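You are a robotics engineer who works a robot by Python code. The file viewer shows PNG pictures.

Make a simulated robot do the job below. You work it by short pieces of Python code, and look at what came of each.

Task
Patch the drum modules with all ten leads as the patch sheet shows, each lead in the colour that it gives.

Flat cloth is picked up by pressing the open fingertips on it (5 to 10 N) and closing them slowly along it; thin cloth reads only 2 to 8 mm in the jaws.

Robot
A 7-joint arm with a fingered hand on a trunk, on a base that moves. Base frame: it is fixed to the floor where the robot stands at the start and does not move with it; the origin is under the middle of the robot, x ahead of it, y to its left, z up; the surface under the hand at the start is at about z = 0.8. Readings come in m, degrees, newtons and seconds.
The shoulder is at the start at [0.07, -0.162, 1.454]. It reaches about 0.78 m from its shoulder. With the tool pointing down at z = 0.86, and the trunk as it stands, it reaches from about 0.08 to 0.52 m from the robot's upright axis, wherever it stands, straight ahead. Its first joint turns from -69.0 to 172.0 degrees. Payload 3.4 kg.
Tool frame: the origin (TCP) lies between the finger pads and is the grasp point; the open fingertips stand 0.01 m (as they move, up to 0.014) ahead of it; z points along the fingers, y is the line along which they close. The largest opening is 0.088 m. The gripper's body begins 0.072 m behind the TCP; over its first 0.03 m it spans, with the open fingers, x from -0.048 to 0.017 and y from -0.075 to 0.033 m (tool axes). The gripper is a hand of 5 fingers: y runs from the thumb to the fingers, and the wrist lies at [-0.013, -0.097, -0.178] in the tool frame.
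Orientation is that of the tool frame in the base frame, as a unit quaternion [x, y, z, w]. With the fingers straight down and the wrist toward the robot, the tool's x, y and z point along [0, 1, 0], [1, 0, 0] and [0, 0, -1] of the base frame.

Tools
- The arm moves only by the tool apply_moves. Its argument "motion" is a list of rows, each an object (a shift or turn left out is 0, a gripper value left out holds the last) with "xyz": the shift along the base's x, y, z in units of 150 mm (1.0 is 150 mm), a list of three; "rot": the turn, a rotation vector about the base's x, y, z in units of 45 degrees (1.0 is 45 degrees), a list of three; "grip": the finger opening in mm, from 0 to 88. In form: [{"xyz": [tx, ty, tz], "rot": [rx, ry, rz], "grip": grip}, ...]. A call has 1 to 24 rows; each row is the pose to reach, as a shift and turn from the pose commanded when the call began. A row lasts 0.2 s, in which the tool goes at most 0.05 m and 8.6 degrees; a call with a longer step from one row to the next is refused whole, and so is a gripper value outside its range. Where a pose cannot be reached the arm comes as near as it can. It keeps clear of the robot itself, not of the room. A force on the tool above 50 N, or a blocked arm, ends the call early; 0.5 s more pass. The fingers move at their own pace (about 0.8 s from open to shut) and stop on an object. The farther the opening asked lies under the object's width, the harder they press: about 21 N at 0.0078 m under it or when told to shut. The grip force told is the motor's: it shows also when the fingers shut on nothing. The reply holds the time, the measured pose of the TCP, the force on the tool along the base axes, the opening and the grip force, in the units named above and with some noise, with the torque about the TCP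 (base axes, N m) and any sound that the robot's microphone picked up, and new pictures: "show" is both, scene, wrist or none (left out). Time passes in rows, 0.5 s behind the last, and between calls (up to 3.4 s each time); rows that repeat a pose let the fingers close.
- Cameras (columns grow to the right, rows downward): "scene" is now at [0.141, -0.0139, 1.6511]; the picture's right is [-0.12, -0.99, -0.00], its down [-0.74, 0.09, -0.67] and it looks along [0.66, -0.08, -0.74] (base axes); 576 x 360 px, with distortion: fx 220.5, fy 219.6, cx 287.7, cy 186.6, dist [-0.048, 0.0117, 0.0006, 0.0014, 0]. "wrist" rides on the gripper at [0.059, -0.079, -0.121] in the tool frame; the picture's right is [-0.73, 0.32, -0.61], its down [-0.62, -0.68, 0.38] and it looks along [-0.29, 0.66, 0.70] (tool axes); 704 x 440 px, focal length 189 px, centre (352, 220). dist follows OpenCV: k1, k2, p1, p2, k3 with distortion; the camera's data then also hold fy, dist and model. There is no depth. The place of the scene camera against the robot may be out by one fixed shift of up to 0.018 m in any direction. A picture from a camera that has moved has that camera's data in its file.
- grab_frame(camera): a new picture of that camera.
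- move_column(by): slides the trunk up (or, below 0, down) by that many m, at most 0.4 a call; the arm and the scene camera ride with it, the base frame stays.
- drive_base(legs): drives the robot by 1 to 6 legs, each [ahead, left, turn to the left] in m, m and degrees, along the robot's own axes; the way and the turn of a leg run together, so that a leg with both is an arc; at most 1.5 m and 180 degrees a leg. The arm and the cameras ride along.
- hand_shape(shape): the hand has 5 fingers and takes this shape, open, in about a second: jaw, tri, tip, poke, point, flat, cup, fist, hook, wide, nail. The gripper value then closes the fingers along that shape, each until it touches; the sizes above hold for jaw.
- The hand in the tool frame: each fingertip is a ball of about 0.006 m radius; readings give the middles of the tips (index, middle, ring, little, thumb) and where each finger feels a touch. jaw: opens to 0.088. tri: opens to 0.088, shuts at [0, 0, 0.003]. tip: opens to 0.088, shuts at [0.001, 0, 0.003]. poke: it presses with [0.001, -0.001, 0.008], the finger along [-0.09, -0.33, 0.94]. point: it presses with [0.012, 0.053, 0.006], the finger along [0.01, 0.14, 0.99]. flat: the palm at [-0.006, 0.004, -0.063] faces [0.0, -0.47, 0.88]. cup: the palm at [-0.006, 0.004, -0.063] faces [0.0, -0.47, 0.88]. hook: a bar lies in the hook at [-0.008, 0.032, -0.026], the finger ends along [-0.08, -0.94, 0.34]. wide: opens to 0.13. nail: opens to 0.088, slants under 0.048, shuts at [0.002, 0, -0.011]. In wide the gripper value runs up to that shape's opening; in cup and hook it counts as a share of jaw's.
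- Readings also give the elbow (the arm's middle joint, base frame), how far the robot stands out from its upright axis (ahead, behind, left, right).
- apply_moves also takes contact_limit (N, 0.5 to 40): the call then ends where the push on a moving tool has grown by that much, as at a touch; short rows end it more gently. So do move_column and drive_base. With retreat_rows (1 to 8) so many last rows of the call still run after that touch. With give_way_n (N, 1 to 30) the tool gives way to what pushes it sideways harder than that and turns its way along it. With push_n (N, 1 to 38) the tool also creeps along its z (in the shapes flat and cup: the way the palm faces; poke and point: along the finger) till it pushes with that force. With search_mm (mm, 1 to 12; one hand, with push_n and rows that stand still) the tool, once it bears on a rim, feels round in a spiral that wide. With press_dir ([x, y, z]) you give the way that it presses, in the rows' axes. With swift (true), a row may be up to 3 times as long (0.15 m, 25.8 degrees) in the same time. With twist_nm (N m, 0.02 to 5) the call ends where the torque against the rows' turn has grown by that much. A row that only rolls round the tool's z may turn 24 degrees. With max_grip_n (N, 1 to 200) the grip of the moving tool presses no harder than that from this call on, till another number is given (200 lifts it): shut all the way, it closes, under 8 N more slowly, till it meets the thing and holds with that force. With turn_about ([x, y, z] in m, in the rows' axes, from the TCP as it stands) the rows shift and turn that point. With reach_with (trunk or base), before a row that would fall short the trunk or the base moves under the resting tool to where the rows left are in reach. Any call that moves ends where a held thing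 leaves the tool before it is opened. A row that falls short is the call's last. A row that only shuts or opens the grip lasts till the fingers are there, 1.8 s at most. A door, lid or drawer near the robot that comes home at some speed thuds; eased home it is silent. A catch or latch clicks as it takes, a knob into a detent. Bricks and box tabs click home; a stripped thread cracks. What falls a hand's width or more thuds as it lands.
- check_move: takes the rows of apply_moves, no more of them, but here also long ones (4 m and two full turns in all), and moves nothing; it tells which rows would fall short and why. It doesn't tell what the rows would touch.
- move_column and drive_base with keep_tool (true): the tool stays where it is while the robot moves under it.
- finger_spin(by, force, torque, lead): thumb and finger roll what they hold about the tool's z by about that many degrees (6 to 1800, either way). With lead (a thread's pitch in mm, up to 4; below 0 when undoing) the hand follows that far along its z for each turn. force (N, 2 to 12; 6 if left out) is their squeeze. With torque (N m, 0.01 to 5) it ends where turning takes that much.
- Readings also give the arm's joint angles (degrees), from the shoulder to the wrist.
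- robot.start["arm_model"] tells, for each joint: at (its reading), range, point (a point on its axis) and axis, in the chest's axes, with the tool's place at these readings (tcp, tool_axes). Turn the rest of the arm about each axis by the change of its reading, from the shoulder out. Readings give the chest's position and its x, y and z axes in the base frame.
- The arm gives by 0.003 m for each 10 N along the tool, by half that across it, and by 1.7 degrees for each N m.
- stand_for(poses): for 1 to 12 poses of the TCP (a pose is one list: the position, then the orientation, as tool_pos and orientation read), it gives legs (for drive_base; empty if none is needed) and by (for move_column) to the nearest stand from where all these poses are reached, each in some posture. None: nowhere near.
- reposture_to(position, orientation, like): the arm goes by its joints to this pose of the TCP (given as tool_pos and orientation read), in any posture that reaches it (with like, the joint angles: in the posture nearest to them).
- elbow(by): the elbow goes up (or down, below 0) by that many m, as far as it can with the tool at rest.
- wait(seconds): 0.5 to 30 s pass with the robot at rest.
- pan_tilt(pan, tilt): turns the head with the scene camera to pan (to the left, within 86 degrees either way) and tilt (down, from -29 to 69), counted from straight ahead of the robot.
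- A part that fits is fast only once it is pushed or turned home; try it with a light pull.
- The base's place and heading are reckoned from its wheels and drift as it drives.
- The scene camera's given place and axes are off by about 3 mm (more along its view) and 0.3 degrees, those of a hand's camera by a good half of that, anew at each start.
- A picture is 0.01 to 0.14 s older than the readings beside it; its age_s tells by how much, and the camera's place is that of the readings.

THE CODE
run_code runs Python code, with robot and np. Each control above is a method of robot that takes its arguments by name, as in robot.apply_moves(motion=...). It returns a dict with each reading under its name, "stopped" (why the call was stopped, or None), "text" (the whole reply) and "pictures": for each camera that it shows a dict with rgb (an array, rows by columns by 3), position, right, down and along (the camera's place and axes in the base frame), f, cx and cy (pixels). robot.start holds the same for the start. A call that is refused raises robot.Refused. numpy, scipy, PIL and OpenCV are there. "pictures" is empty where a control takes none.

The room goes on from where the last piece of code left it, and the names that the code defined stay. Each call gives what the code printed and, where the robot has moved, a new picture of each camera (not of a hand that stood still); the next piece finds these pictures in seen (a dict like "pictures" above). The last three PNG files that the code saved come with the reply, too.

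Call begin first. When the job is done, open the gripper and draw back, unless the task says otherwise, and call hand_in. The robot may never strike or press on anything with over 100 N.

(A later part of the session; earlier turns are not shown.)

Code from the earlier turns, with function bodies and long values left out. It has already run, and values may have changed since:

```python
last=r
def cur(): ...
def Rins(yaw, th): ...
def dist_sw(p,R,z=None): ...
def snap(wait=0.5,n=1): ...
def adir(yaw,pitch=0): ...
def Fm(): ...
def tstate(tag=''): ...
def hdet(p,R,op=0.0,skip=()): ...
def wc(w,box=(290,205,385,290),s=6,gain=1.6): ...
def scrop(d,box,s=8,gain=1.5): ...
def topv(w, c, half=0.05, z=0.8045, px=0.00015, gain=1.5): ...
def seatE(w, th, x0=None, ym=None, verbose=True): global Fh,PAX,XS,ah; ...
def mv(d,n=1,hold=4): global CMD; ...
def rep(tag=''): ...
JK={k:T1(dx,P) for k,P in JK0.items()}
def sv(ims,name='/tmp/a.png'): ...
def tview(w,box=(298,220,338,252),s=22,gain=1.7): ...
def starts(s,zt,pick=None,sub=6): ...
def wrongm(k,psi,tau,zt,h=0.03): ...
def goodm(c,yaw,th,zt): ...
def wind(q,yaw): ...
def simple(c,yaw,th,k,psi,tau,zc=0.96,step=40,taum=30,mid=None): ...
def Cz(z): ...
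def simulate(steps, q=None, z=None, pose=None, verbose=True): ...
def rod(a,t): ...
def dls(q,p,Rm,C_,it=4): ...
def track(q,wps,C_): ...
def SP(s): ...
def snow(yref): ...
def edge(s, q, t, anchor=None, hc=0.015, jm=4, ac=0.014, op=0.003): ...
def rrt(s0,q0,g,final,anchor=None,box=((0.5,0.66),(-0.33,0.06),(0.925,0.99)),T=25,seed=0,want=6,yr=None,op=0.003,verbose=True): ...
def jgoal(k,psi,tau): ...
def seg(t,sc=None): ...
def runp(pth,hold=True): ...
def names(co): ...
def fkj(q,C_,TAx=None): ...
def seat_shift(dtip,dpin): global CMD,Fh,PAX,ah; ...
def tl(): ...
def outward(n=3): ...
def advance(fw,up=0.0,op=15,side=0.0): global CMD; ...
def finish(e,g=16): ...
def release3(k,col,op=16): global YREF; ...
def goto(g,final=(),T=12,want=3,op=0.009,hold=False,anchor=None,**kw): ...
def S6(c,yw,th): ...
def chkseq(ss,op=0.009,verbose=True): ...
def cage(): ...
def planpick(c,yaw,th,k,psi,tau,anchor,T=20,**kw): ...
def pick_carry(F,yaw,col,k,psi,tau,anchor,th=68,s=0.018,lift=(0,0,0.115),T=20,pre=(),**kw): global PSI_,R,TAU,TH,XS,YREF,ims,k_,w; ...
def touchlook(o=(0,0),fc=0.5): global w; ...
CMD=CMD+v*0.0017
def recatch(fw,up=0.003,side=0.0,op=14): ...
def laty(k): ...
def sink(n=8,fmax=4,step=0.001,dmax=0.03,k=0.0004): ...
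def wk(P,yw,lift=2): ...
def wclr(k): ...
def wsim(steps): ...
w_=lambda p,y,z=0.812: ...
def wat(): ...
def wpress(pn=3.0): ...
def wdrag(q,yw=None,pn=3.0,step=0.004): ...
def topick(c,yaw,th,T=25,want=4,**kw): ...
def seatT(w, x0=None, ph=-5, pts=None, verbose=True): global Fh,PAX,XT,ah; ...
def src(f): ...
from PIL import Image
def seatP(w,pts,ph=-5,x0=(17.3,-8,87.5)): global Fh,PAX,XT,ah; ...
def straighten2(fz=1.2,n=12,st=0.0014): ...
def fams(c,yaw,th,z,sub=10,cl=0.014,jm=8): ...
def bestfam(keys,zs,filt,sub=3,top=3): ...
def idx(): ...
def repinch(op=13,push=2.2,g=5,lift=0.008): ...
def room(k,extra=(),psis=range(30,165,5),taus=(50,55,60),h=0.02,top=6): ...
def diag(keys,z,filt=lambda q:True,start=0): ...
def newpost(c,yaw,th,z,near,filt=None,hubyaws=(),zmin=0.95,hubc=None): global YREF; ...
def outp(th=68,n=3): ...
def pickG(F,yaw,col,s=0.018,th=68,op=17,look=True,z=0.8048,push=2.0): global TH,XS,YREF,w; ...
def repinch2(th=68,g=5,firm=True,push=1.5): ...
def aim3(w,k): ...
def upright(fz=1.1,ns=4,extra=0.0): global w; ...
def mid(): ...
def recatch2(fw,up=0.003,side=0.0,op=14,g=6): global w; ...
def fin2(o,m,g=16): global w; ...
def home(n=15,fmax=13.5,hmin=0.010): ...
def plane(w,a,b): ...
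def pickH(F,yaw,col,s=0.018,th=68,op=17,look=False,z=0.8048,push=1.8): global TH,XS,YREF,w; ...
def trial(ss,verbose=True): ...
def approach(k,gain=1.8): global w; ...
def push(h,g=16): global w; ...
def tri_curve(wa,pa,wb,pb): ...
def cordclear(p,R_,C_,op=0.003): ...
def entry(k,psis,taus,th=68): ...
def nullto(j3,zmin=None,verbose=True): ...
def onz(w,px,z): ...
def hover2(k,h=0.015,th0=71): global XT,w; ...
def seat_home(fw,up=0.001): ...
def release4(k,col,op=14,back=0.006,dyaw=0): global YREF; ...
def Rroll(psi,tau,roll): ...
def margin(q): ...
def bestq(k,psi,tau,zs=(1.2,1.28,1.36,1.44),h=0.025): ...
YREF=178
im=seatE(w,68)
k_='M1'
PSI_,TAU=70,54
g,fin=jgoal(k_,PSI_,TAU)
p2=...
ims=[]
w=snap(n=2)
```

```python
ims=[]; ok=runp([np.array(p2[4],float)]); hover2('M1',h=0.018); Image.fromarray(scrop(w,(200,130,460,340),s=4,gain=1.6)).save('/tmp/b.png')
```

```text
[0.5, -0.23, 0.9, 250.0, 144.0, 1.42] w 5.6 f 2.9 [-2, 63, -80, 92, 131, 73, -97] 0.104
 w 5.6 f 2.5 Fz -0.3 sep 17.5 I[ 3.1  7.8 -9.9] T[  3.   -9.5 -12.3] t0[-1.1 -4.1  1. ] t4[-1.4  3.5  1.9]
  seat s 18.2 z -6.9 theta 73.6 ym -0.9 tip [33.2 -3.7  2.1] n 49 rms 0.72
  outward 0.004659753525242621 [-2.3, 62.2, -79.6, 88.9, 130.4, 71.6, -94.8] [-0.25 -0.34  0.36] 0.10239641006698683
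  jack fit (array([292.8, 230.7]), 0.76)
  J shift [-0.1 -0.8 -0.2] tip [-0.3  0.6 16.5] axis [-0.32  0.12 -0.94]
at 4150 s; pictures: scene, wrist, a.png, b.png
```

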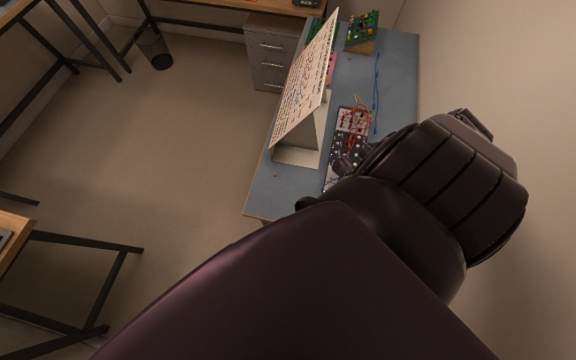

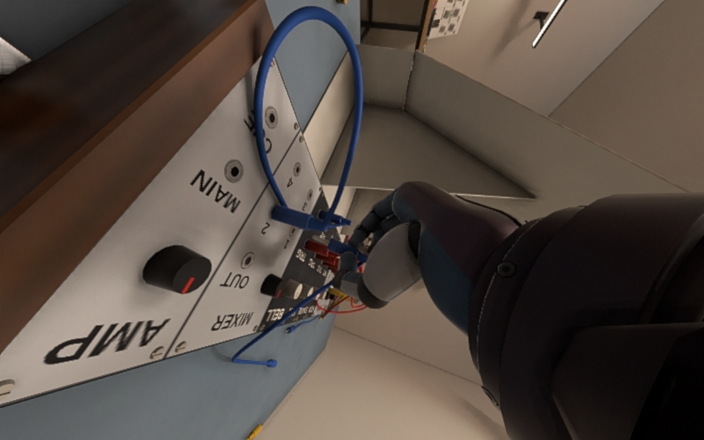

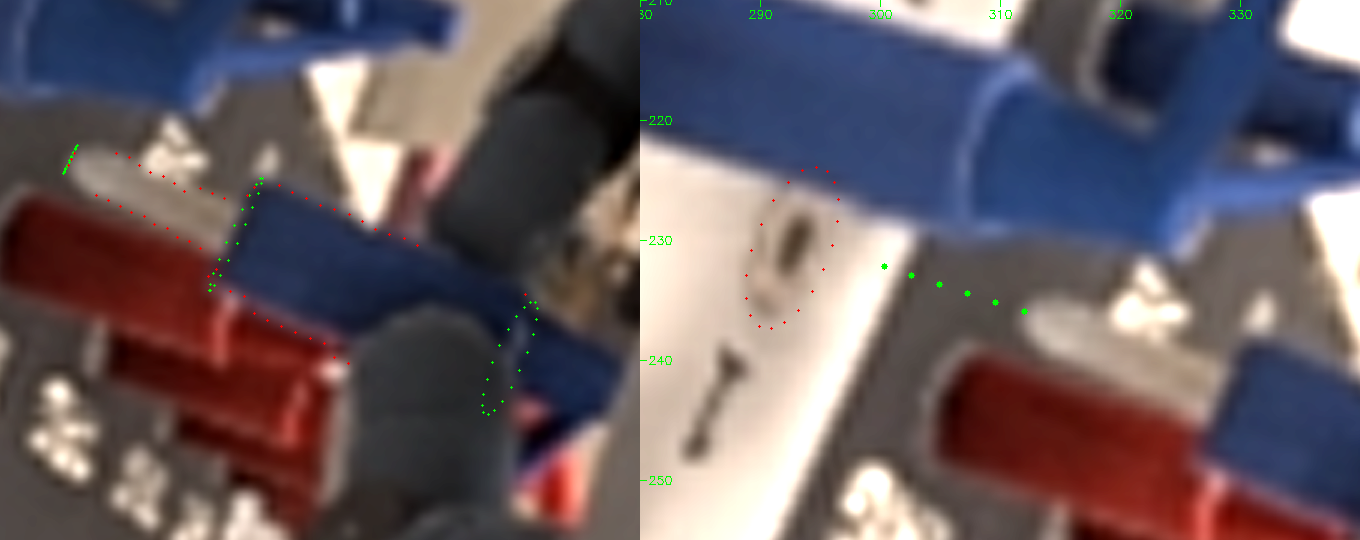

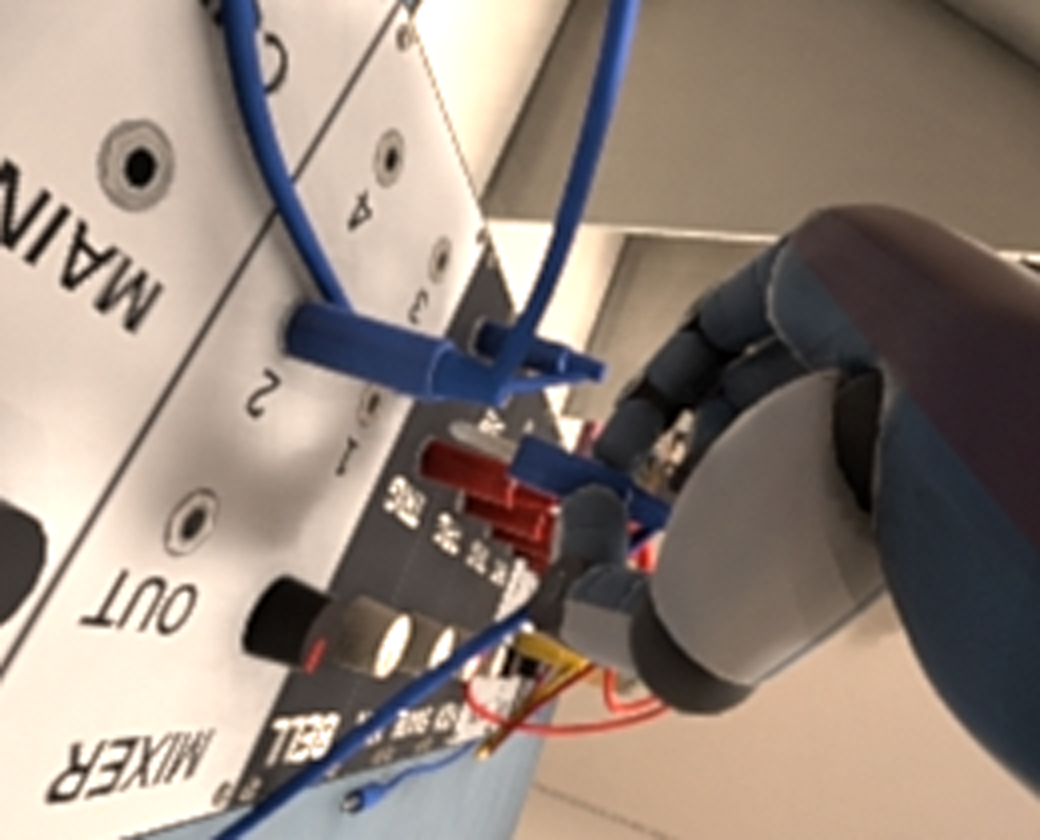

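```python
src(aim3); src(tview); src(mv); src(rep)
mv([0,0,0.010]-CMD,hold=2); print(Fm()); mv([0,0,0.005]-CMD,hold=2); print(Fm()); w=snap(n=3); sv([tview(w,box=(296,220,336,252),s=18,gain=1.8),scrop(w,(270,180,400,300),s=5,gain=1.8)])
```

```text
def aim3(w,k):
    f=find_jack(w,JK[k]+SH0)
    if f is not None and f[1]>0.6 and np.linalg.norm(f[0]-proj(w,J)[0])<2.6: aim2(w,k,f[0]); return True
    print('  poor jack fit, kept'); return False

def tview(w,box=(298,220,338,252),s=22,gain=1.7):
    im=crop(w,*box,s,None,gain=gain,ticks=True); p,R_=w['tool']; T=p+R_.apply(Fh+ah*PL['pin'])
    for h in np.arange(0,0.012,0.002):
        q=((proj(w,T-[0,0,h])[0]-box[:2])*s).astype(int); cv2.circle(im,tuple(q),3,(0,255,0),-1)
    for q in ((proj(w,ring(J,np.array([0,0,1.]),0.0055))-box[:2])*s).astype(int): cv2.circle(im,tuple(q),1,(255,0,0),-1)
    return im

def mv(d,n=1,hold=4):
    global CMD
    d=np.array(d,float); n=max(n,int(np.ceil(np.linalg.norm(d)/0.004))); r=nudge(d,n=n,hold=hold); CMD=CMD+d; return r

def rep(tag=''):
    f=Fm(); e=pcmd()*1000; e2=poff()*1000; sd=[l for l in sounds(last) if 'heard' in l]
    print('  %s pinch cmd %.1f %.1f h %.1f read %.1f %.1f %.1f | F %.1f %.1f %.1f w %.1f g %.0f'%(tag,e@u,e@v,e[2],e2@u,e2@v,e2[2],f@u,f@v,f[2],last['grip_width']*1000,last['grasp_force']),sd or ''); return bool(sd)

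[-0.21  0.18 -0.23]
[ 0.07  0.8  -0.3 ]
at 4152 s; pictures: scene, wrist, a.png
```

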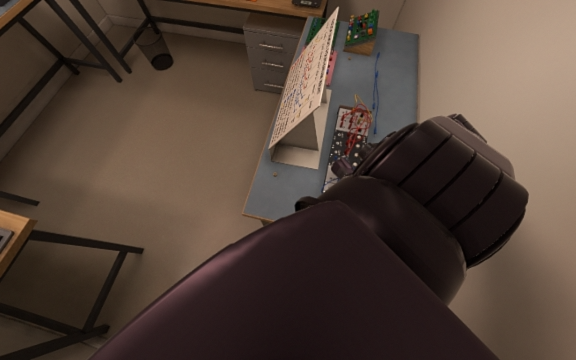

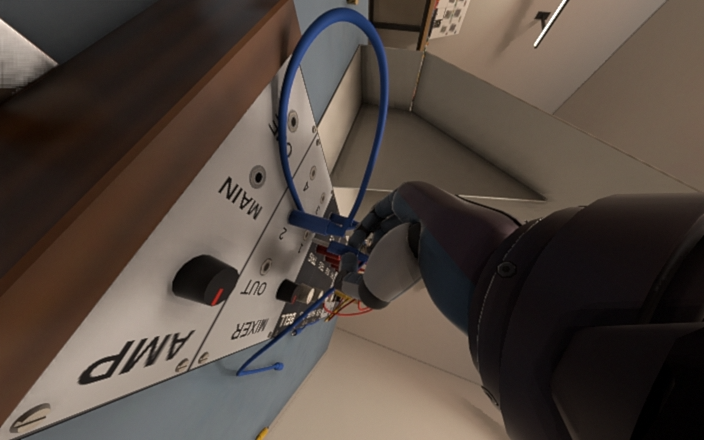

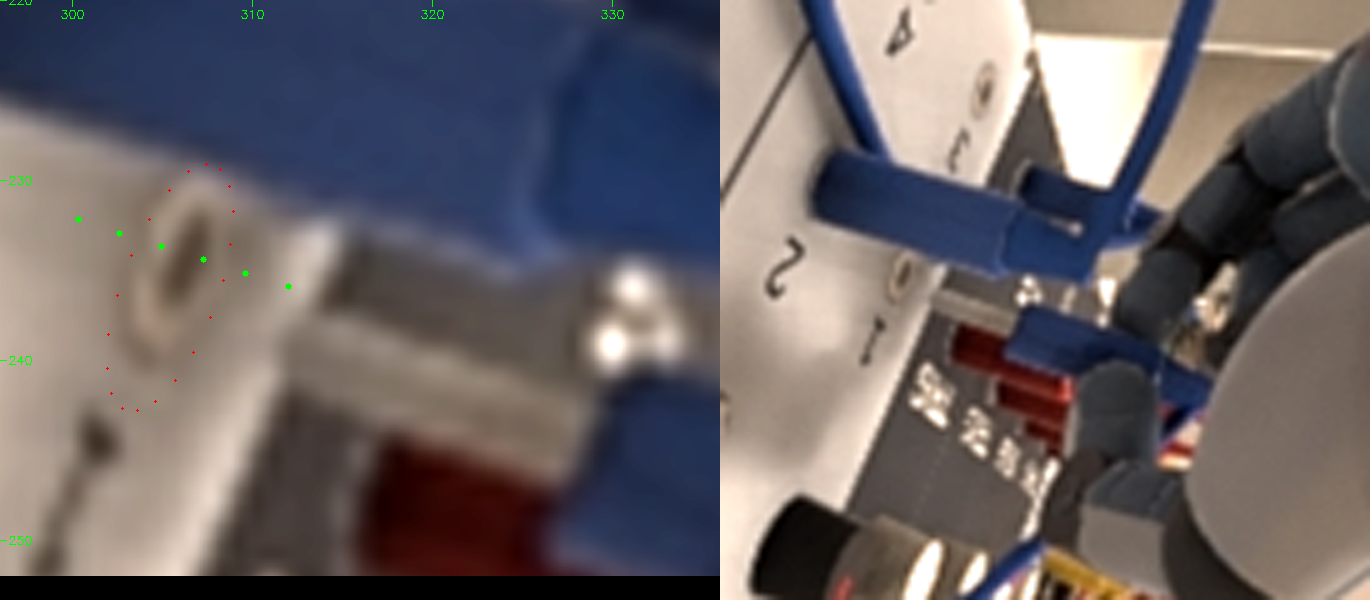

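```python
tstate(); print(last['text'][:1500]); im=seatT(w); print(outward(2)); aim3(w,'M1'); print(hdet(*cur(),skip=('M1',))); sv([im,tview(w,box=(296,220,336,252),s=18,gain=1.8)])
```

```text
w 5.6 f 3.0 Fz 0.4 sep 18.4 I[ 3.1  7.8 -9.9] T[  2.  -10.4 -12.2] t0[-1.8 -4.2  1.2] t4[-0.7  4.   2. ]
clock: 4152.2
tool_pos: [0.4982, -0.2088, 0.8784]
orientation: [-0.51, 0.731, 0.262, 0.37]
force: [-0.3, -0.2, -0.2]
mean force: [0.05, 0.07, 0.39]
wrist_torque: [0.02, 0.0, 0.02]
grip_width: 0.0056
grasp_force: 3.0
shape: nail
fingertips: [[0.0031, 0.0078, -0.0099], [-0.0071, -0.0028, -0.0449], [-0.0213, -0.0052, -0.0506], [-0.0305, -0.0057, -0.056], [0.002, -0.0104, -0.0122]]
touch: [[0.0013, 0.0036, -0.0087], -, -, -, [0.0013, -0.0064, -0.0102]]
joint angles: [-2.1, 60.0, -79.6, 85.2, 129.6, 70.5, -93.6]
elbow: [0.6213, -0.3238, 1.2409]
trunk travel left (down, up): [-0.905, 0.035]
robot x, y, heading: [0.44, -0.704, 144.9]
stands out: [0.271, 0.261, 0.261, 0.482]
chest position: [0.4421, -0.7023, 1.4198]
chest axes: [[-0.8202, 0.572, 0.0004], [-0.572, -0.8202, 0.0023], [0.0017, 0.0016, 1.0]]
head pan, tilt: [-40.9, 68.7]
  seat s 17.8 z -7.5 theta 66.7 ym -1.3 tip [31.6 -4.1  5.1] n 49 rms 0.58
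0.004187126360824156
  J shift [0.  0.4 0. ] tip [ 2.6 -1.8  4.3] axis [-0.23  0.05 -0.97]
{'BO': np.float64(0.02329547595029713), 'M2': np.float64(0.019594558593503918), 'CLK': np.float64(0.25494962574448365), 'IN': np.float64(0.2182740092616136), 'ST': np.float64(0.10176001534751612), 'A': np.float64(0.21521635790353963), 'KT': np.float64(0.14255742795271145), 'C': np.float64(0.21497997116947093), 'HT': np.float64(0.061200749322752414), 'D': np.float64(0.18101299304679502), 'BT': np.float64(0.021011212113246393), 'B': np.float64(0.18112450953854686), 'knob': np.float64(0.022441185816803443), 'case': np.float64(0.03139986450067745), 'sheet': np.float64(0.10862326770691827), 'wall': np.float64(0.2018092604536978), 'nut': np.float64(0.20981115788638735), 'tips': np.float64(0.03098718856405707), 'table': np.float64(0.07628718856405703)}
at 4153 s; pictures: scene, wrist, a.png
```

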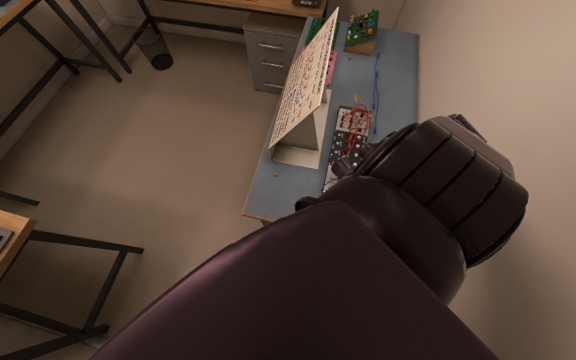

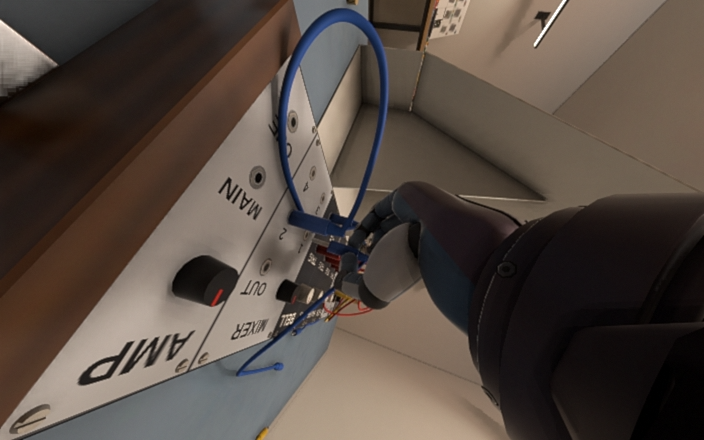

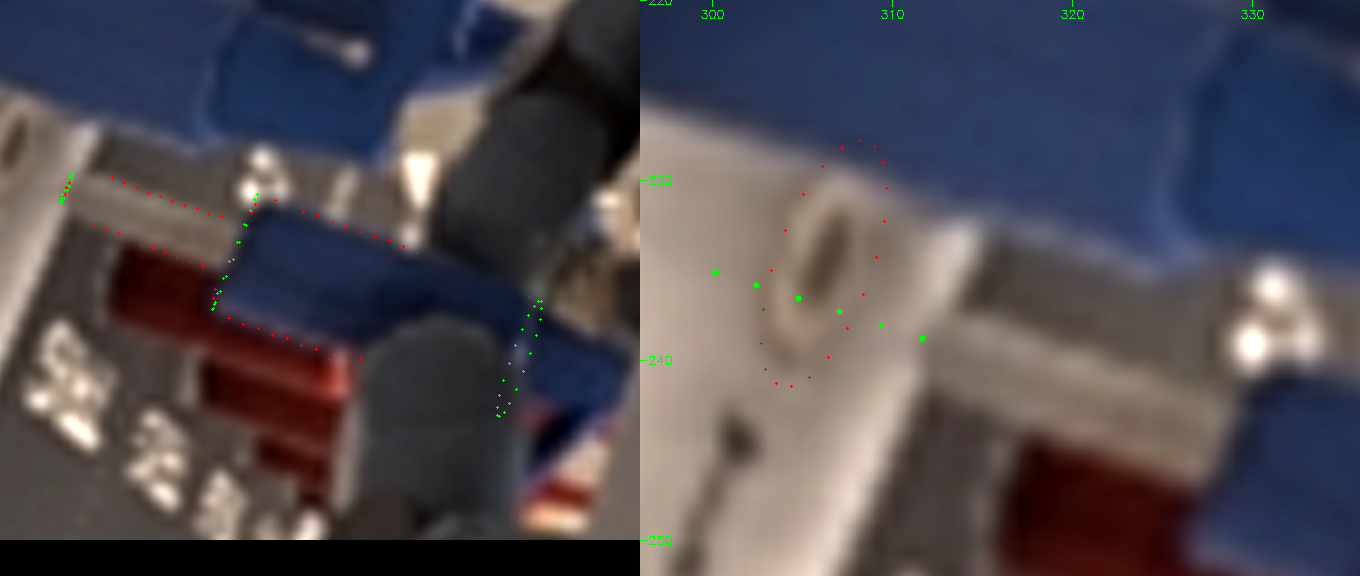

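```python
z_,im=touchlook((0,0)); sv([im,scrop(w,(270,180,400,300),s=5,gain=1.8)])
```

```text
(0, 0) z -2.0 F [ 0.2 -0.1  1. ] w 5.2 read [ 0.  -1.4 -2.1]
at 4163 s; pictures: scene, wrist, a.png
```

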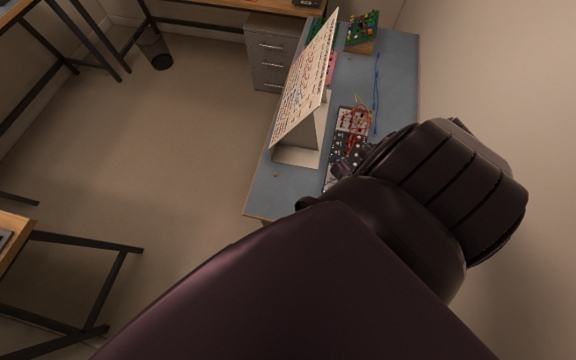

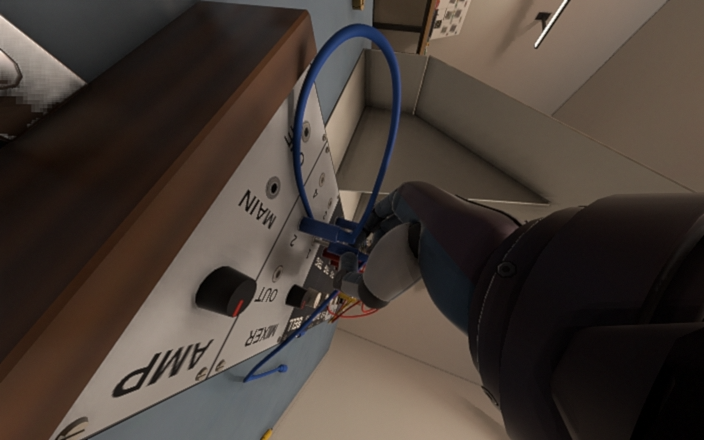

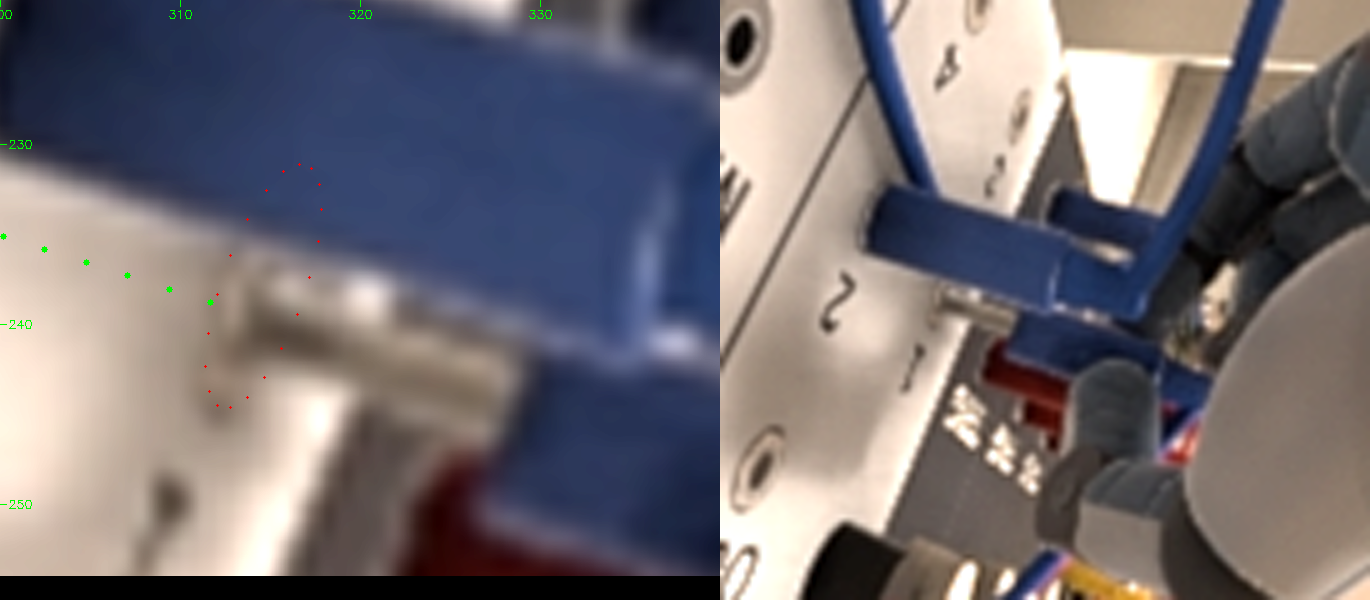

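```python
upright(ns=3)
```

```text
pinch [ 7.3 -1.7 28.6]
  str pinch cmd 5.9 -1.4 h 28.1 read 4.5 -2.6 29.1 | F 0.2 0.2 1.1 w 5.2 g 3 
  str pinch cmd 4.5 -1.0 h 28.1 read 5.1 -1.0 28.4 | F 0.4 -0.0 1.1 w 5.2 g 4 
  str pinch cmd 3.2 -0.7 h 28.1 read 2.6 -1.5 28.1 | F 0.1 -0.2 0.6 w 5.2 g 3 
  str pinch cmd 1.8 -0.4 h 27.6 read 0.9 -2.2 27.4 | F 0.1 -0.3 0.7 w 5.2 g 3 
  str pinch cmd 0.4 -0.1 h 27.6 read -0.7 -0.9 28.5 | F 0.6 0.0 1.2 w 5.2 g 3 
  str pinch cmd 0.0 0.0 h 27.6 read -0.7 -0.9 28.5 | F 0.2 -0.6 0.9 w 5.2 g 3 
  sink pinch cmd 0.0 0.0 h 26.7 read -1.9 -1.5 27.6 | F 0.1 0.3 1.4 w 5.2 g 3 
  sink pinch cmd 0.0 0.0 h 25.8 read -1.7 -1.5 27.6 | F 0.2 0.3 1.7 w 5.2 g 3 
  sink pinch cmd 0.0 0.0 h 24.9 read -1.2 0.5 26.4 | F 0.2 0.3 2.6 w 5.5 g 5 
  outward 0.004465691651346091 mid [-4.1  0.4 28. ]
at 4172 s; pictures: scene, wrist, a.png
```

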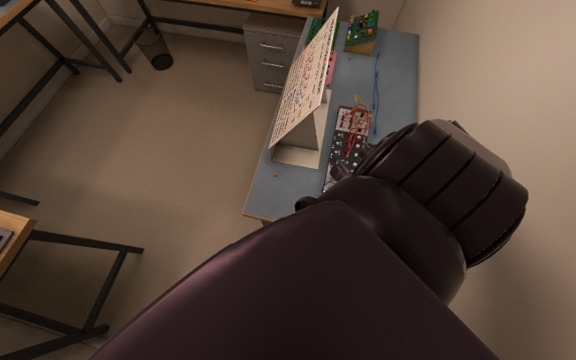

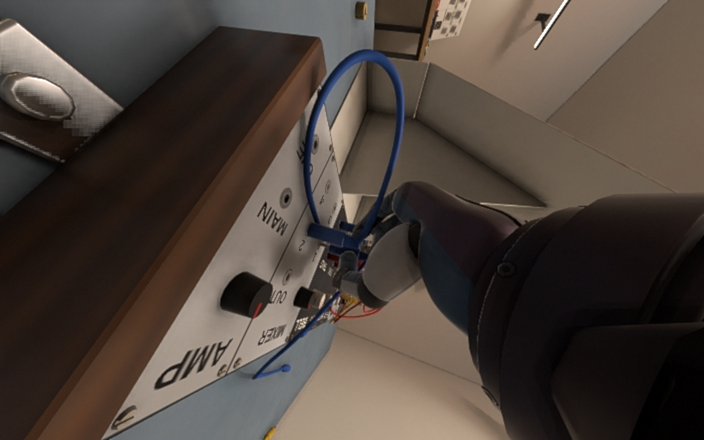

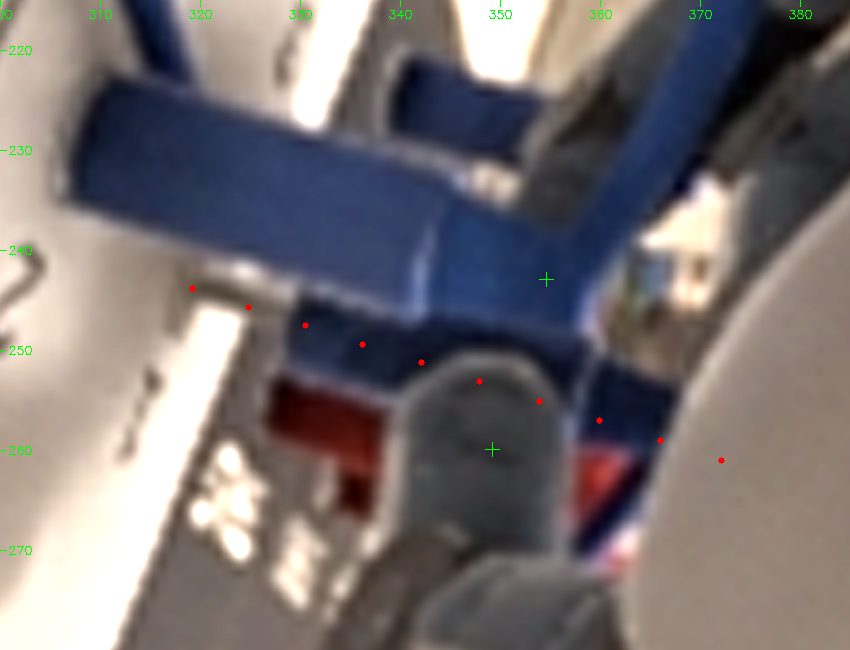

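```python
ok=seat_home(0.004); print(ok)
```

```text
shut w 5.5 f 5.8 Fz 0.0 sep 18.7 I[ 3.6  8.6 -9.3] T[  1.9  -9.8 -12.2] t0[-1.  -4.5  0. ] t4[-0.1  3.9  1.4]
  room (0.0158, 'knob') outward 4.0 mid(fw,left,h) [ 0.6 -1.8 29.2] F [-0.4 -0.2  0.6]
  shut w 5.7 f 6.1 Fz 0.2 sep 18.5 I[  3.    7.1 -11.2] T[  2.1 -11.3 -12.5] t0[ 0.3 -2.8 -0.2] t4[-0.3  4.5  0.2]
  room (0.0138, 'knob') outward 0.8 mid(fw,left,h) [ 3.4 -1.7 28.9] F [-0.2 -0.2  0.4]
  str pinch cmd 0.9 -1.4 h 28.4 read 1.2 -2.5 29.3 | F 0.2 -0.0 1.4 w 5.7 g 5 
  str pinch cmd 0.2 -0.2 h 28.4 read 1.1 -1.1 28.6 | F 0.6 0.1 1.2 w 5.7 g 6 
   pinch cmd 0.0 0.0 h 27.9 read 0.5 -0.4 27.7 | F 0.3 -0.3 3.0 w 5.6 g 6 
 w 4.7 f 16.4 Fz 2.1 sep 16.7 I[  3.    7.1 -11.2] T[  2.8  -9.6 -12.3] t0[ 0.  -3.3  0.1] t4[1.3 3.5 1.6]
   pinch cmd 0.0 0.0 h 27.4 read 1.0 -0.6 27.1 | F -0.1 -0.9 2.6 w 4.7 g 16 
   pinch cmd -0.2 -0.3 h 25.9 read 0.4 -1.3 26.9 | F -0.4 -0.7 2.2 w 4.7 g 16 
   pinch cmd -0.3 -0.5 h 24.4 read 0.1 -2.5 26.2 | F 0.5 -0.3 3.1 w 4.7 g 16 
   pinch cmd -0.3 -0.5 h 22.9 read -0.5 -1.5 24.5 | F 0.2 -0.3 5.0 w 4.7 g 17 
   pinch cmd -0.3 -0.5 h 21.4 read 0.5 -0.9 23.9 | F -0.1 -0.3 5.9 w 4.8 g 16 
   pinch cmd -0.3 -0.5 h 20.4 read -0.0 -2.4 22.4 | F -0.0 -0.3 7.9 w 4.5 g 16 
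   pinch cmd -0.3 -0.5 h 19.4 read 0.0 -1.9 22.2 | F 0.4 -0.5 7.9 w 4.5 g 16 
   pinch cmd -0.3 -0.6 h 18.4 read 0.0 -0.6 19.9 | F -0.5 0.3 9.4 w 4.8 g 16 
   pinch cmd -0.3 -0.6 h 17.4 read 0.5 -2.4 21.6 | F -0.0 0.8 9.6 w 4.9 g 16 
   pinch cmd -0.2 -0.2 h 16.4 read 0.4 -0.7 18.6 | F -0.2 -0.3 7.4 w 5.0 g 16 ['heard: snap']
 w 5.0 f 15.6 Fz 7.4 sep 15.4 I[  2.5   5.6 -10.9] T[  1.3  -9.7 -12. ] t0[ 0.7 -2.1 -0.3] t4[0.5 4.  0.1]
True
True
at 4201 s; pictures: scene, wrist, a.png
```

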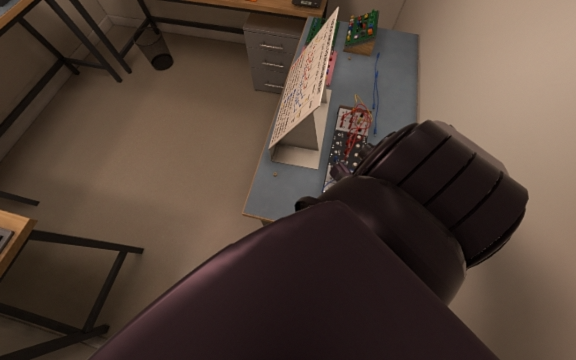

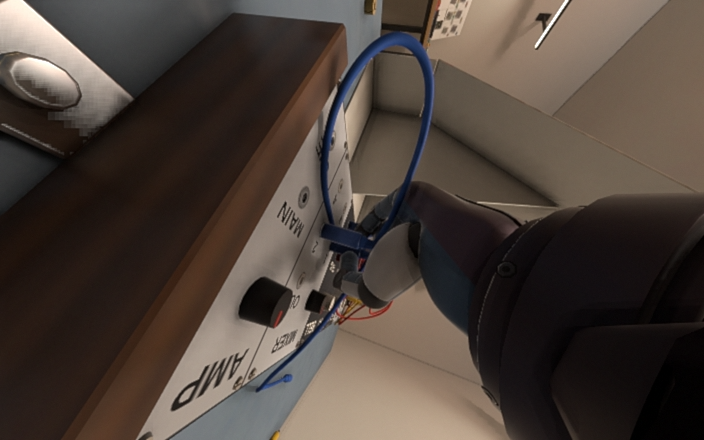

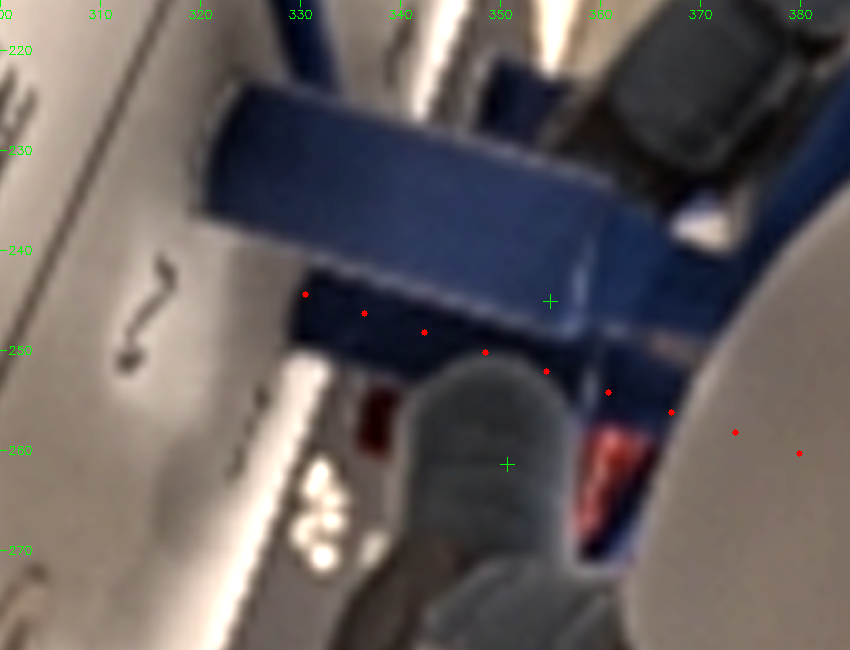

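```python
ok=release4('M1','b'); w=snap(n=2); Image.fromarray(scrop(w,(150,80,550,440),s=3,gain=1.4)).save('/tmp/b.png'); print(snow(YREF))
```

```text
[0.497, -0.228, 0.878, 249.897, 143.944, 1.419] m 11 arm 107 hand 13 knob [-4, 59, -77, 84, 129, 70, -94]
    [0.495, -0.234, 0.896, 249.897, 140.944, 1.419] m 11 arm 103 hand 20 M2 [-6, 63, -76, 92, 130, 70, -95]
    [0.496, -0.233, 0.956, 249.897, 125.944, 1.419] m 13 arm 87 hand 28 M2 [-7, 80, -73, 109, 135, 58, -87]
  released [-0.4  0.1 -0.8] [-4.1, 80.3, -77.0, 110.0, 134.9, 59.3, -86.8]
[  0.4968  -0.2321   0.9562 249.8608 126.1011   1.4191]
at 4217 s; pictures: scene, wrist, b.png
```

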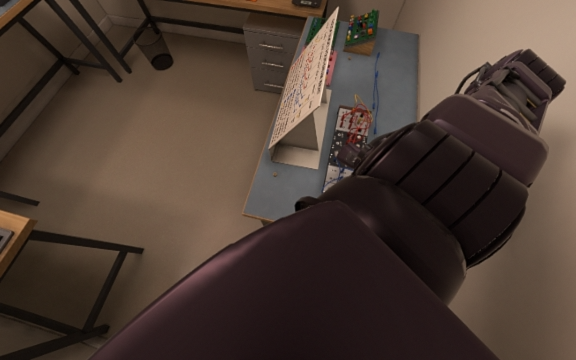

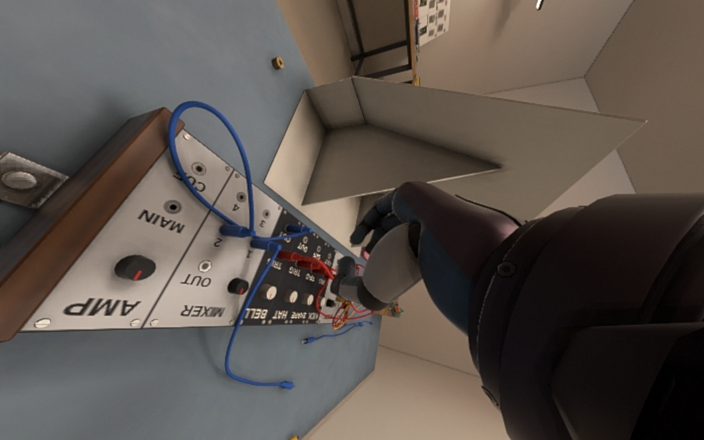

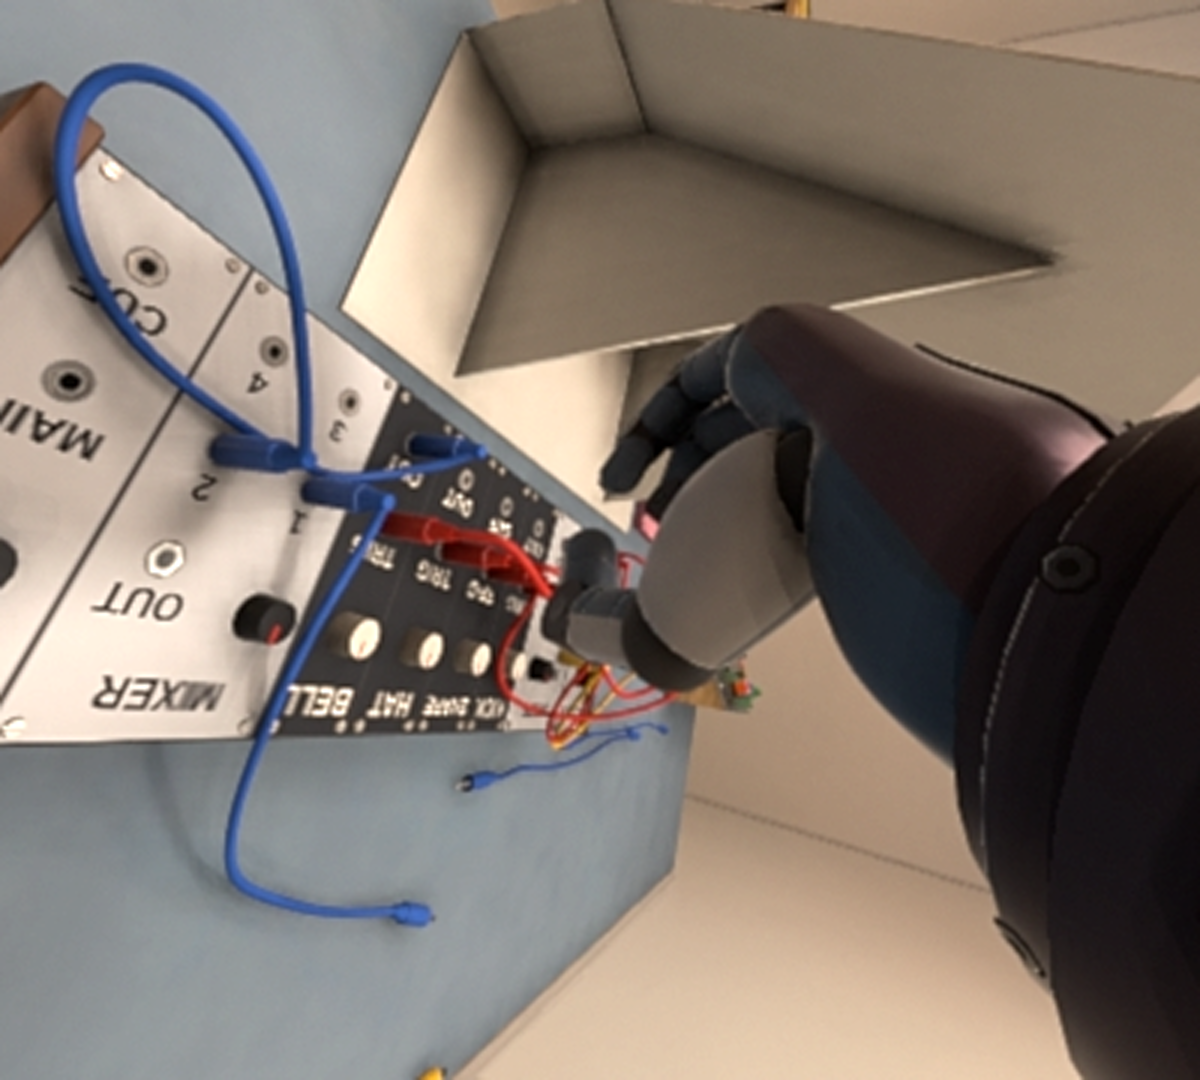

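```python
sv([topv(w,(0.67,-0.07),half=0.12,px=0.0003)])
room('KO'); entry('KO',[35,40,45,50],[50,54,58])
print(onz(w,(294,386),0.8048),onz(w,(280,384),0.8048))
for z in (1.07,1.12):
    s,Q=fams([0.66,-0.03,0.83],93,68,z); print(z,[np.round(np.degrees(q)).astype(int).tolist() for q in Q])
```

```text
KO () 35/50:9sheet 40/50:14case 45/50:13ST 50/55:11ST 55/55:8ST 60/50:5ST 140/50:4KT 145/50:5ST
35 50: 10D/8sheet/10sheet/9sheet | 54: 9sheet/6sheet/7sheet/7sheet | 58: 6sheet/4sheet/5sheet/5sheet
40 50: 10KT/15ST/10ST/12ST | 54: 12ST/14sheet/10ST/12case | 58: 13ST/12sheet/11ST/12case
45 50: 9KT/13ST/8ST/10ST | 54: 10ST/13ST/8ST/10ST | 58: 11ST/13ST/9ST/11ST
50 50: 7KT/10ST/6ST/9ST | 54: 9ST/10ST/6ST/8ST | 58: 9ST/11ST/6ST/8ST
[0.6827 0.0105 0.8048] [ 0.6697 -0.0355  0.8048]
1.07 [[-57, 138, -55, 91, -67, 8, -20], [-8, 116, -53, 91, -108, 49, -16], [43, 107, -79, 91, -121, 70, -27], [-57, 138, -55, 91, 113, -8, 160], [-8, 116, -53, 91, 72, -49, 164], [43, 107, -79, 91, 59, -70, 153], [48, 25, 82, 91, 123, 72, -135], [123, 42, 125, 91, -67, 8, -20], [48, 25, 82, 91, -57, -72, 45], [123, 42, 125, 91, 113, -8, 160]]
1.12 [[-58, 129, -45, 87, -95, 17, 2], [-6, 106, -52, 87, -115, 53, -14], [46, 101, -88, 87, -125, 66, -23], [16, 103, -66, 87, 60, -60, 162], [63, 101, -100, 87, 53, -69, 155], [38, 23, 82, 87, 129, 71, -127], [112, 45, 132, 87, -84, 6, 2], [159, 70, 135, 87, -111, 46, -10], [38, 23, 82, 87, -51, -71, 53]]
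at 4217 s; pictures: a.png
```

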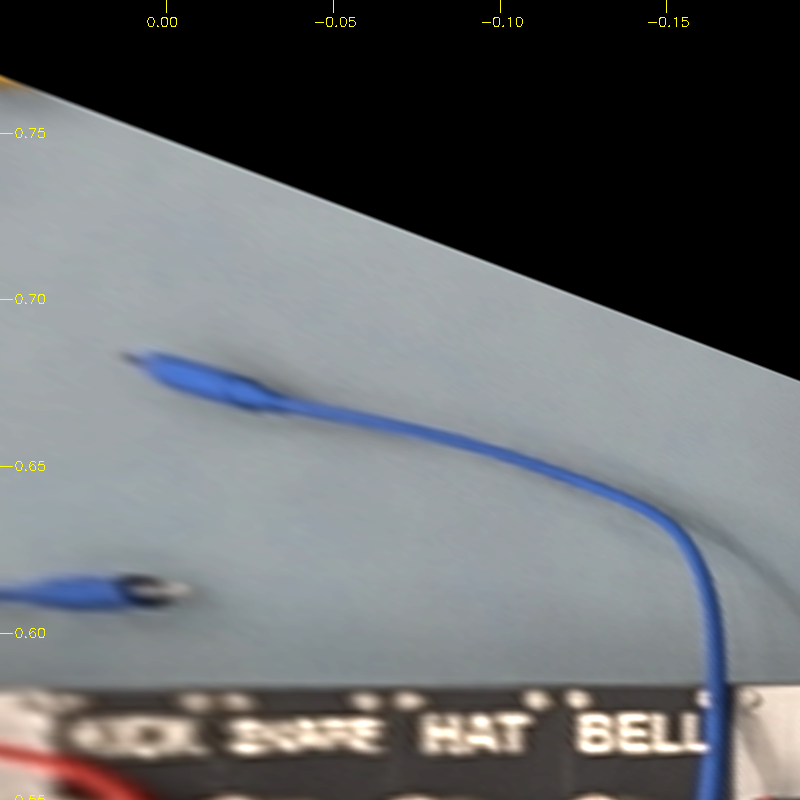

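```python
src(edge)
k_='KO'; PSI_,TAU=42,56; R=Rins(PSI_,TAU); g,fin=jgoal(k_,PSI_,TAU); bestq('KO',42,56)
Fb=np.array([0.680,-0.003,0.8048]); c=Fb-adir(75)*0.018
for z in (1.05,1.09):
    s,Q=fams(c+[0,0,0.005],75,68,z); print(z,round(dist_sw(*SP(s),z),3),[np.round(np.degrees(q)).astype(int).tolist() for q in Q])
```

```text
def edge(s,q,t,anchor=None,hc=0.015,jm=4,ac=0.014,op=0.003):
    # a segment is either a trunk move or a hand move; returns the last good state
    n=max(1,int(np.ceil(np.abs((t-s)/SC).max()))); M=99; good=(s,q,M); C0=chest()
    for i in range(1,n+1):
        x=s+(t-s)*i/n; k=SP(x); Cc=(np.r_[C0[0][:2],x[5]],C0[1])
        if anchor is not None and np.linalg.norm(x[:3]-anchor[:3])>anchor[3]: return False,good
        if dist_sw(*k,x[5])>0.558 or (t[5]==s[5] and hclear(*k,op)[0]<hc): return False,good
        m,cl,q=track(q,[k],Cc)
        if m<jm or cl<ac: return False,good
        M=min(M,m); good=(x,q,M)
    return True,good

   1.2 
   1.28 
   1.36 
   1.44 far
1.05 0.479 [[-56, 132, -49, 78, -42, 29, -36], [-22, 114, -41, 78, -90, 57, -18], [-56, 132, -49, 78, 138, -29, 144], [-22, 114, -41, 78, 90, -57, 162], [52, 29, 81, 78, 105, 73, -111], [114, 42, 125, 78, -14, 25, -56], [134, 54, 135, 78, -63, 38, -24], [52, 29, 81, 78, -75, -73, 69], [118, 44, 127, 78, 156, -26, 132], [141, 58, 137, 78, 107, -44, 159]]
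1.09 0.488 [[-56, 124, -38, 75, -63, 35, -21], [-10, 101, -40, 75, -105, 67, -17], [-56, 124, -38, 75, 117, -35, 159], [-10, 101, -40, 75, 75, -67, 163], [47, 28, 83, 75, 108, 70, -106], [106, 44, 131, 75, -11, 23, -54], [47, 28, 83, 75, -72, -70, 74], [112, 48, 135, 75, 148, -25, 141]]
at 4217 s; pictures: none, as the robot has not moved
```

```python
for psi,tau in ((42,50),(45,50),(45,54),(48,52),(48,56),(52,54)):
    print(psi,tau); bestq('KO',psi,tau,zs=(1.2,1.28,1.34))
```

```text
42 50
   1.2 m23 c18 [14, 0, 57, 108, -10, -56, -67] | m18 c18 [68, -5, 114, 108, 2, -51, -149] | m16 c18 [-15, 34, 24, 108, -8, -65, -8]
   1.28 m25 c18 [-11, 23, 25, 94, -18, -49, -10] | m19 c18 [57, -4, 116, 94, 15, -42, -152] | m18 c18 [-10, 65, -26, 94, -10, -63, 49]
   1.34 m25 c18 [-9, 23, 20, 80, -27, -40, 2] | m23 c18 [4, 62, -48, 80, -15, -58, 61] | m21 c18 [15, -2, 65, 80, -5, -25, -74]
45 50
   1.2 m23 c20 [13, 0, 58, 108, -5, -57, -71] | m19 c20 [67, -4, 114, 108, 3, -55, -150] | m19 c20 [-17, 34, 25, 108, -6, -62, -11]
   1.28 m25 c20 [-12, 23, 26, 94, -15, -47, -14] | m21 c20 [-9, 69, -31, 94, -11, -60, 53] | m19 c20 [56, -3, 116, 94, 15, -46, -153]
   1.34 m25 c20 [-9, 21, 24, 80, -24, -35, -6] | m25 c20 [-2, 60, -39, 80, -18, -55, 57] | m24 c20 [9, 1, 58, 80, -5, -27, -66]
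45 54
   1.2 m25 c17 [4, 6, 48, 108, -10, -54, -55] | m17 c17 [67, -5, 115, 108, 8, -52, -155] | m16 c17 [-23, 47, 14, 108, -10, -65, 9]
   1.28 m25 c17 [-12, 22, 25, 94, -22, -45, -11] | m17 c17 [16, -6, 67, 94, -1, -34, -84] | m16 c17 [-1, 70, -43, 94, -13, -65, 56]
   1.34 m25 c17 [-7, 17, 27, 79, -32, -33, -7] | m22 c17 [4, 61, -49, 79, -20, -59, 60] | m22 c17 [11, -1, 61, 79, -5, -21, -73]
48 52
   1.2 m25 c20 [6, 4, 52, 109, -3, -55, -64] | m21 c20 [-24, 44, 19, 109, -6, -60, 2] | m17 c20 [59, -6, 107, 109, 5, -57, -144]
   1.28 m25 c20 [-13, 23, 26, 94, -15, -43, -16] | m23 c20 [-15, 65, -23, 94, -15, -58, 48] | m18 c20 [16, -5, 68, 94, 5, -38, -89]
   1.34 m25 c20 [-11, 23, 21, 80, -26, -34, -2] | m25 c20 [6, 2, 54, 80, -2, -25, -66] | m25 c20 [1, 62, -47, 80, -21, -55, 61]
48 56
   1.2 m25 c18 [-12, 23, 31, 108, -11, -55, -27] | m17 c18 [21, -6, 68, 108, 0, -50, -93] | m14 c18 [-29, 73, -5, 108, -9, -67, 41]
   1.28 m25 c18 [-13, 22, 25, 94, -22, -42, -13] | m17 c18 [15, -6, 67, 94, 5, -33, -91] | m17 c18 [-3, 70, -42, 94, -16, -64, 56]
   1.34 m25 c18 [-10, 23, 20, 79, -35, -33, 3] | m25 c18 [5, 2, 53, 79, -8, -20, -62] | m23 c18 [3, 61, -49, 79, -23, -58, 60]
52 54
   1.2 m25 c22 [-11, 20, 36, 109, -3, -53, -37] | m22 c22 [-35, 65, 8, 109, -8, -59, 31] | m17 c22 [58, -6, 107, 109, 9, -60, -148]
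   1.28 m25 c22 [-13, 20, 30, 94, -12, -38, -25] | m25 c22 [-21, 59, -11, 94, -20, -53, 38] | m22 c22 [9, -1, 60, 94, 8, -37, -85]
   1.34 m25 c22 [-12, 23, 21, 80, -27, -29, -4] | m25 c22 [4, 2, 54, 80, 7, -23, -77] | m25 c22 [-1, 62, -46, 80, -26, -53, 61]
at 4217 s; pictures: none, as the robot has not moved
```

```python
k_='KO'; PSI_,TAU=45,52; R=Rins(PSI_,TAU); g,fin=jgoal(k_,PSI_,TAU)
ANC=np.r_[JK['M1']+[0,0,0.045],0.285]
g=np.r_[JK[k_]+[0.004,0.004,0.115],225,125]
keys=[np.r_[c+[0,0,0.005],75,68],np.r_[c+[-0.005,-0.01,0.04],80,70],np.r_[0.63,-0.06,0.93,110,80],np.r_[0.56,-0.08,0.98,160,95]]
for z in (1.07,):
    diag(keys,z)
    s,Q=fams(c+[0,0,0.005],75,68,z)
    for q0 in Q:
        qd=np.degrees(q0)
        if qd[5]>0: continue
        ok,(s1,q1,m)=edge(s,q0,np.r_[keys[1],z],None,hc=-1,jm=2,ac=0.008)
        print(np.round(qd),ok)
        if ok: p=rrt(s1,q1,g,fin,anchor=ANC,box=((0.5,0.66),(-0.16,0.0),(0.95,1.01)),T=20,yr=(60,240))
```

```text
[-57, 129, -45, 77, -50, 31, -30] reached 2 / 3 m 2 [-20, 145, -61, 103, -72, 24, -60] [ 0.622 -0.062  0.936]
   [-17, 107, -39, 77, -97, 62, -17] reached 3 / 3 m 10 [17, 137, -51, 110, -96, 47, -97] [ 0.56 -0.08  0.98]
   [-57, 129, -45, 77, 130, -31, 150] reached 2 / 3 m 2 [-20, 145, -61, 103, 108, -24, 120] [ 0.622 -0.062  0.936]
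   [-17, 107, -39, 77, 83, -62, 163] reached 3 / 3 m 10 [17, 137, -51, 110, 84, -47, 83] [ 0.56 -0.08  0.98]
   [50, 29, 82, 77, 107, 72, -109] reached 1 / 3 m 7 [69, 24, 78, 99, 108, 74, -163] [ 0.638 -0.054  0.913]
   [113, 45, 130, 77, -23, 25, -47] reached 3 / 3 m 5 [165, 25, 119, 110, -61, 11, -112] [ 0.56 -0.08  0.98]
   [50, 29, 82, 77, -73, -72, 71] reached 1 / 3 m 7 [70, 24, 78, 99, -72, -74, 17] [ 0.638 -0.054  0.913]
   [116, 47, 132, 77, 147, -26, 140] reached 3 / 3 m 4 [166, 26, 120, 110, 114, -12, 72] [ 0.56 -0.08  0.98]
[-57. 129. -45.  77. 130. -31. 150.] True
  nodes 18 solutions 6 4s
  margin 6 end [-11. 115. -34. 122.  16. -63.  70.]
     [0.47, -0.06, 0.96, 225.0, 125.0, 1.07]
[-17. 107. -39.  77.  83. -62. 163.] True
  nodes 7 solutions 6 2s
  margin 13 end [ -4. 111. -37. 122.  16. -65.  64.]
     [0.47, -0.06, 0.96, 225.0, 125.0, 1.07]
[ 50.  29.  82.  77. -73. -72.  71.] True
  nodes 14 solutions 6 7s
  margin 13 end [  9.  -1.  58.  86.  -6. -30. -67.]
     [0.67, -0.03, 0.84, 80.0, 70.0, 1.31]
     [0.47, -0.06, 0.96, 225.0, 125.0, 1.31]
[116.  47. 132.  77. 147. -26. 140.] True
  nodes 144 solutions 0 20s
at 4217 s; pictures: none, as the robot has not moved
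```

```python
pth=[(0.53,-0.22,1.01,240,105,1.42),(0.58,-0.14,1.01,215,90,1.42),(0.58,-0.14,1.01,215,90,1.25),(0.6,-0.08,1.0,200,88,1.25),(0.6,-0.08,1.0,200,88,1.09)]
ok=trial(pth); print(ok)
s,Q=fams([0.665,-0.03,0.93],78,72,1.07); print([np.round(np.degrees(q)).astype(int).tolist() for q in Q])
```

```text
[0.53, -0.22, 1.01, 240.0, 105.0, 1.42] m 25 arm 87 hand 78 M1 [-5, 98, -78, 113, 127, 40, -51]
    [0.58, -0.14, 1.01, 215.0, 90.0, 1.42] m 33 arm 86 hand 98 wall [0, 97, -81, 92, 107, 27, 5]
    [0.58, -0.14, 1.01, 215.0, 90.0, 1.25] m 19 arm 87 hand 98 wall [1, 128, -81, 111, 89, 25, 30]
    [0.6, -0.08, 1.0, 200.0, 88.0, 1.25] m 20 arm 95 hand 93 wall [-2, 122, -76, 98, 89, 19, 47]
    [0.6, -0.08, 1.0, 200.0, 88.0, 1.09] m 1 arm 95 hand 93 wall [-13, 146, -80, 98, 65, 38, 85]
False
[[-33, 139, -57, 83, -47, 41, -47], [-33, 139, -57, 83, 133, -41, 133], [75, 30, 77, 83, 89, 72, -126], [127, 33, 111, 83, 1, 32, -80], [147, 41, 123, 83, -47, 41, -47], [75, 30, 77, 83, -91, -72, 54], [137, 37, 117, 83, 155, -35, 119]]
at 4217 s; pictures: none, as the robot has not moved
```

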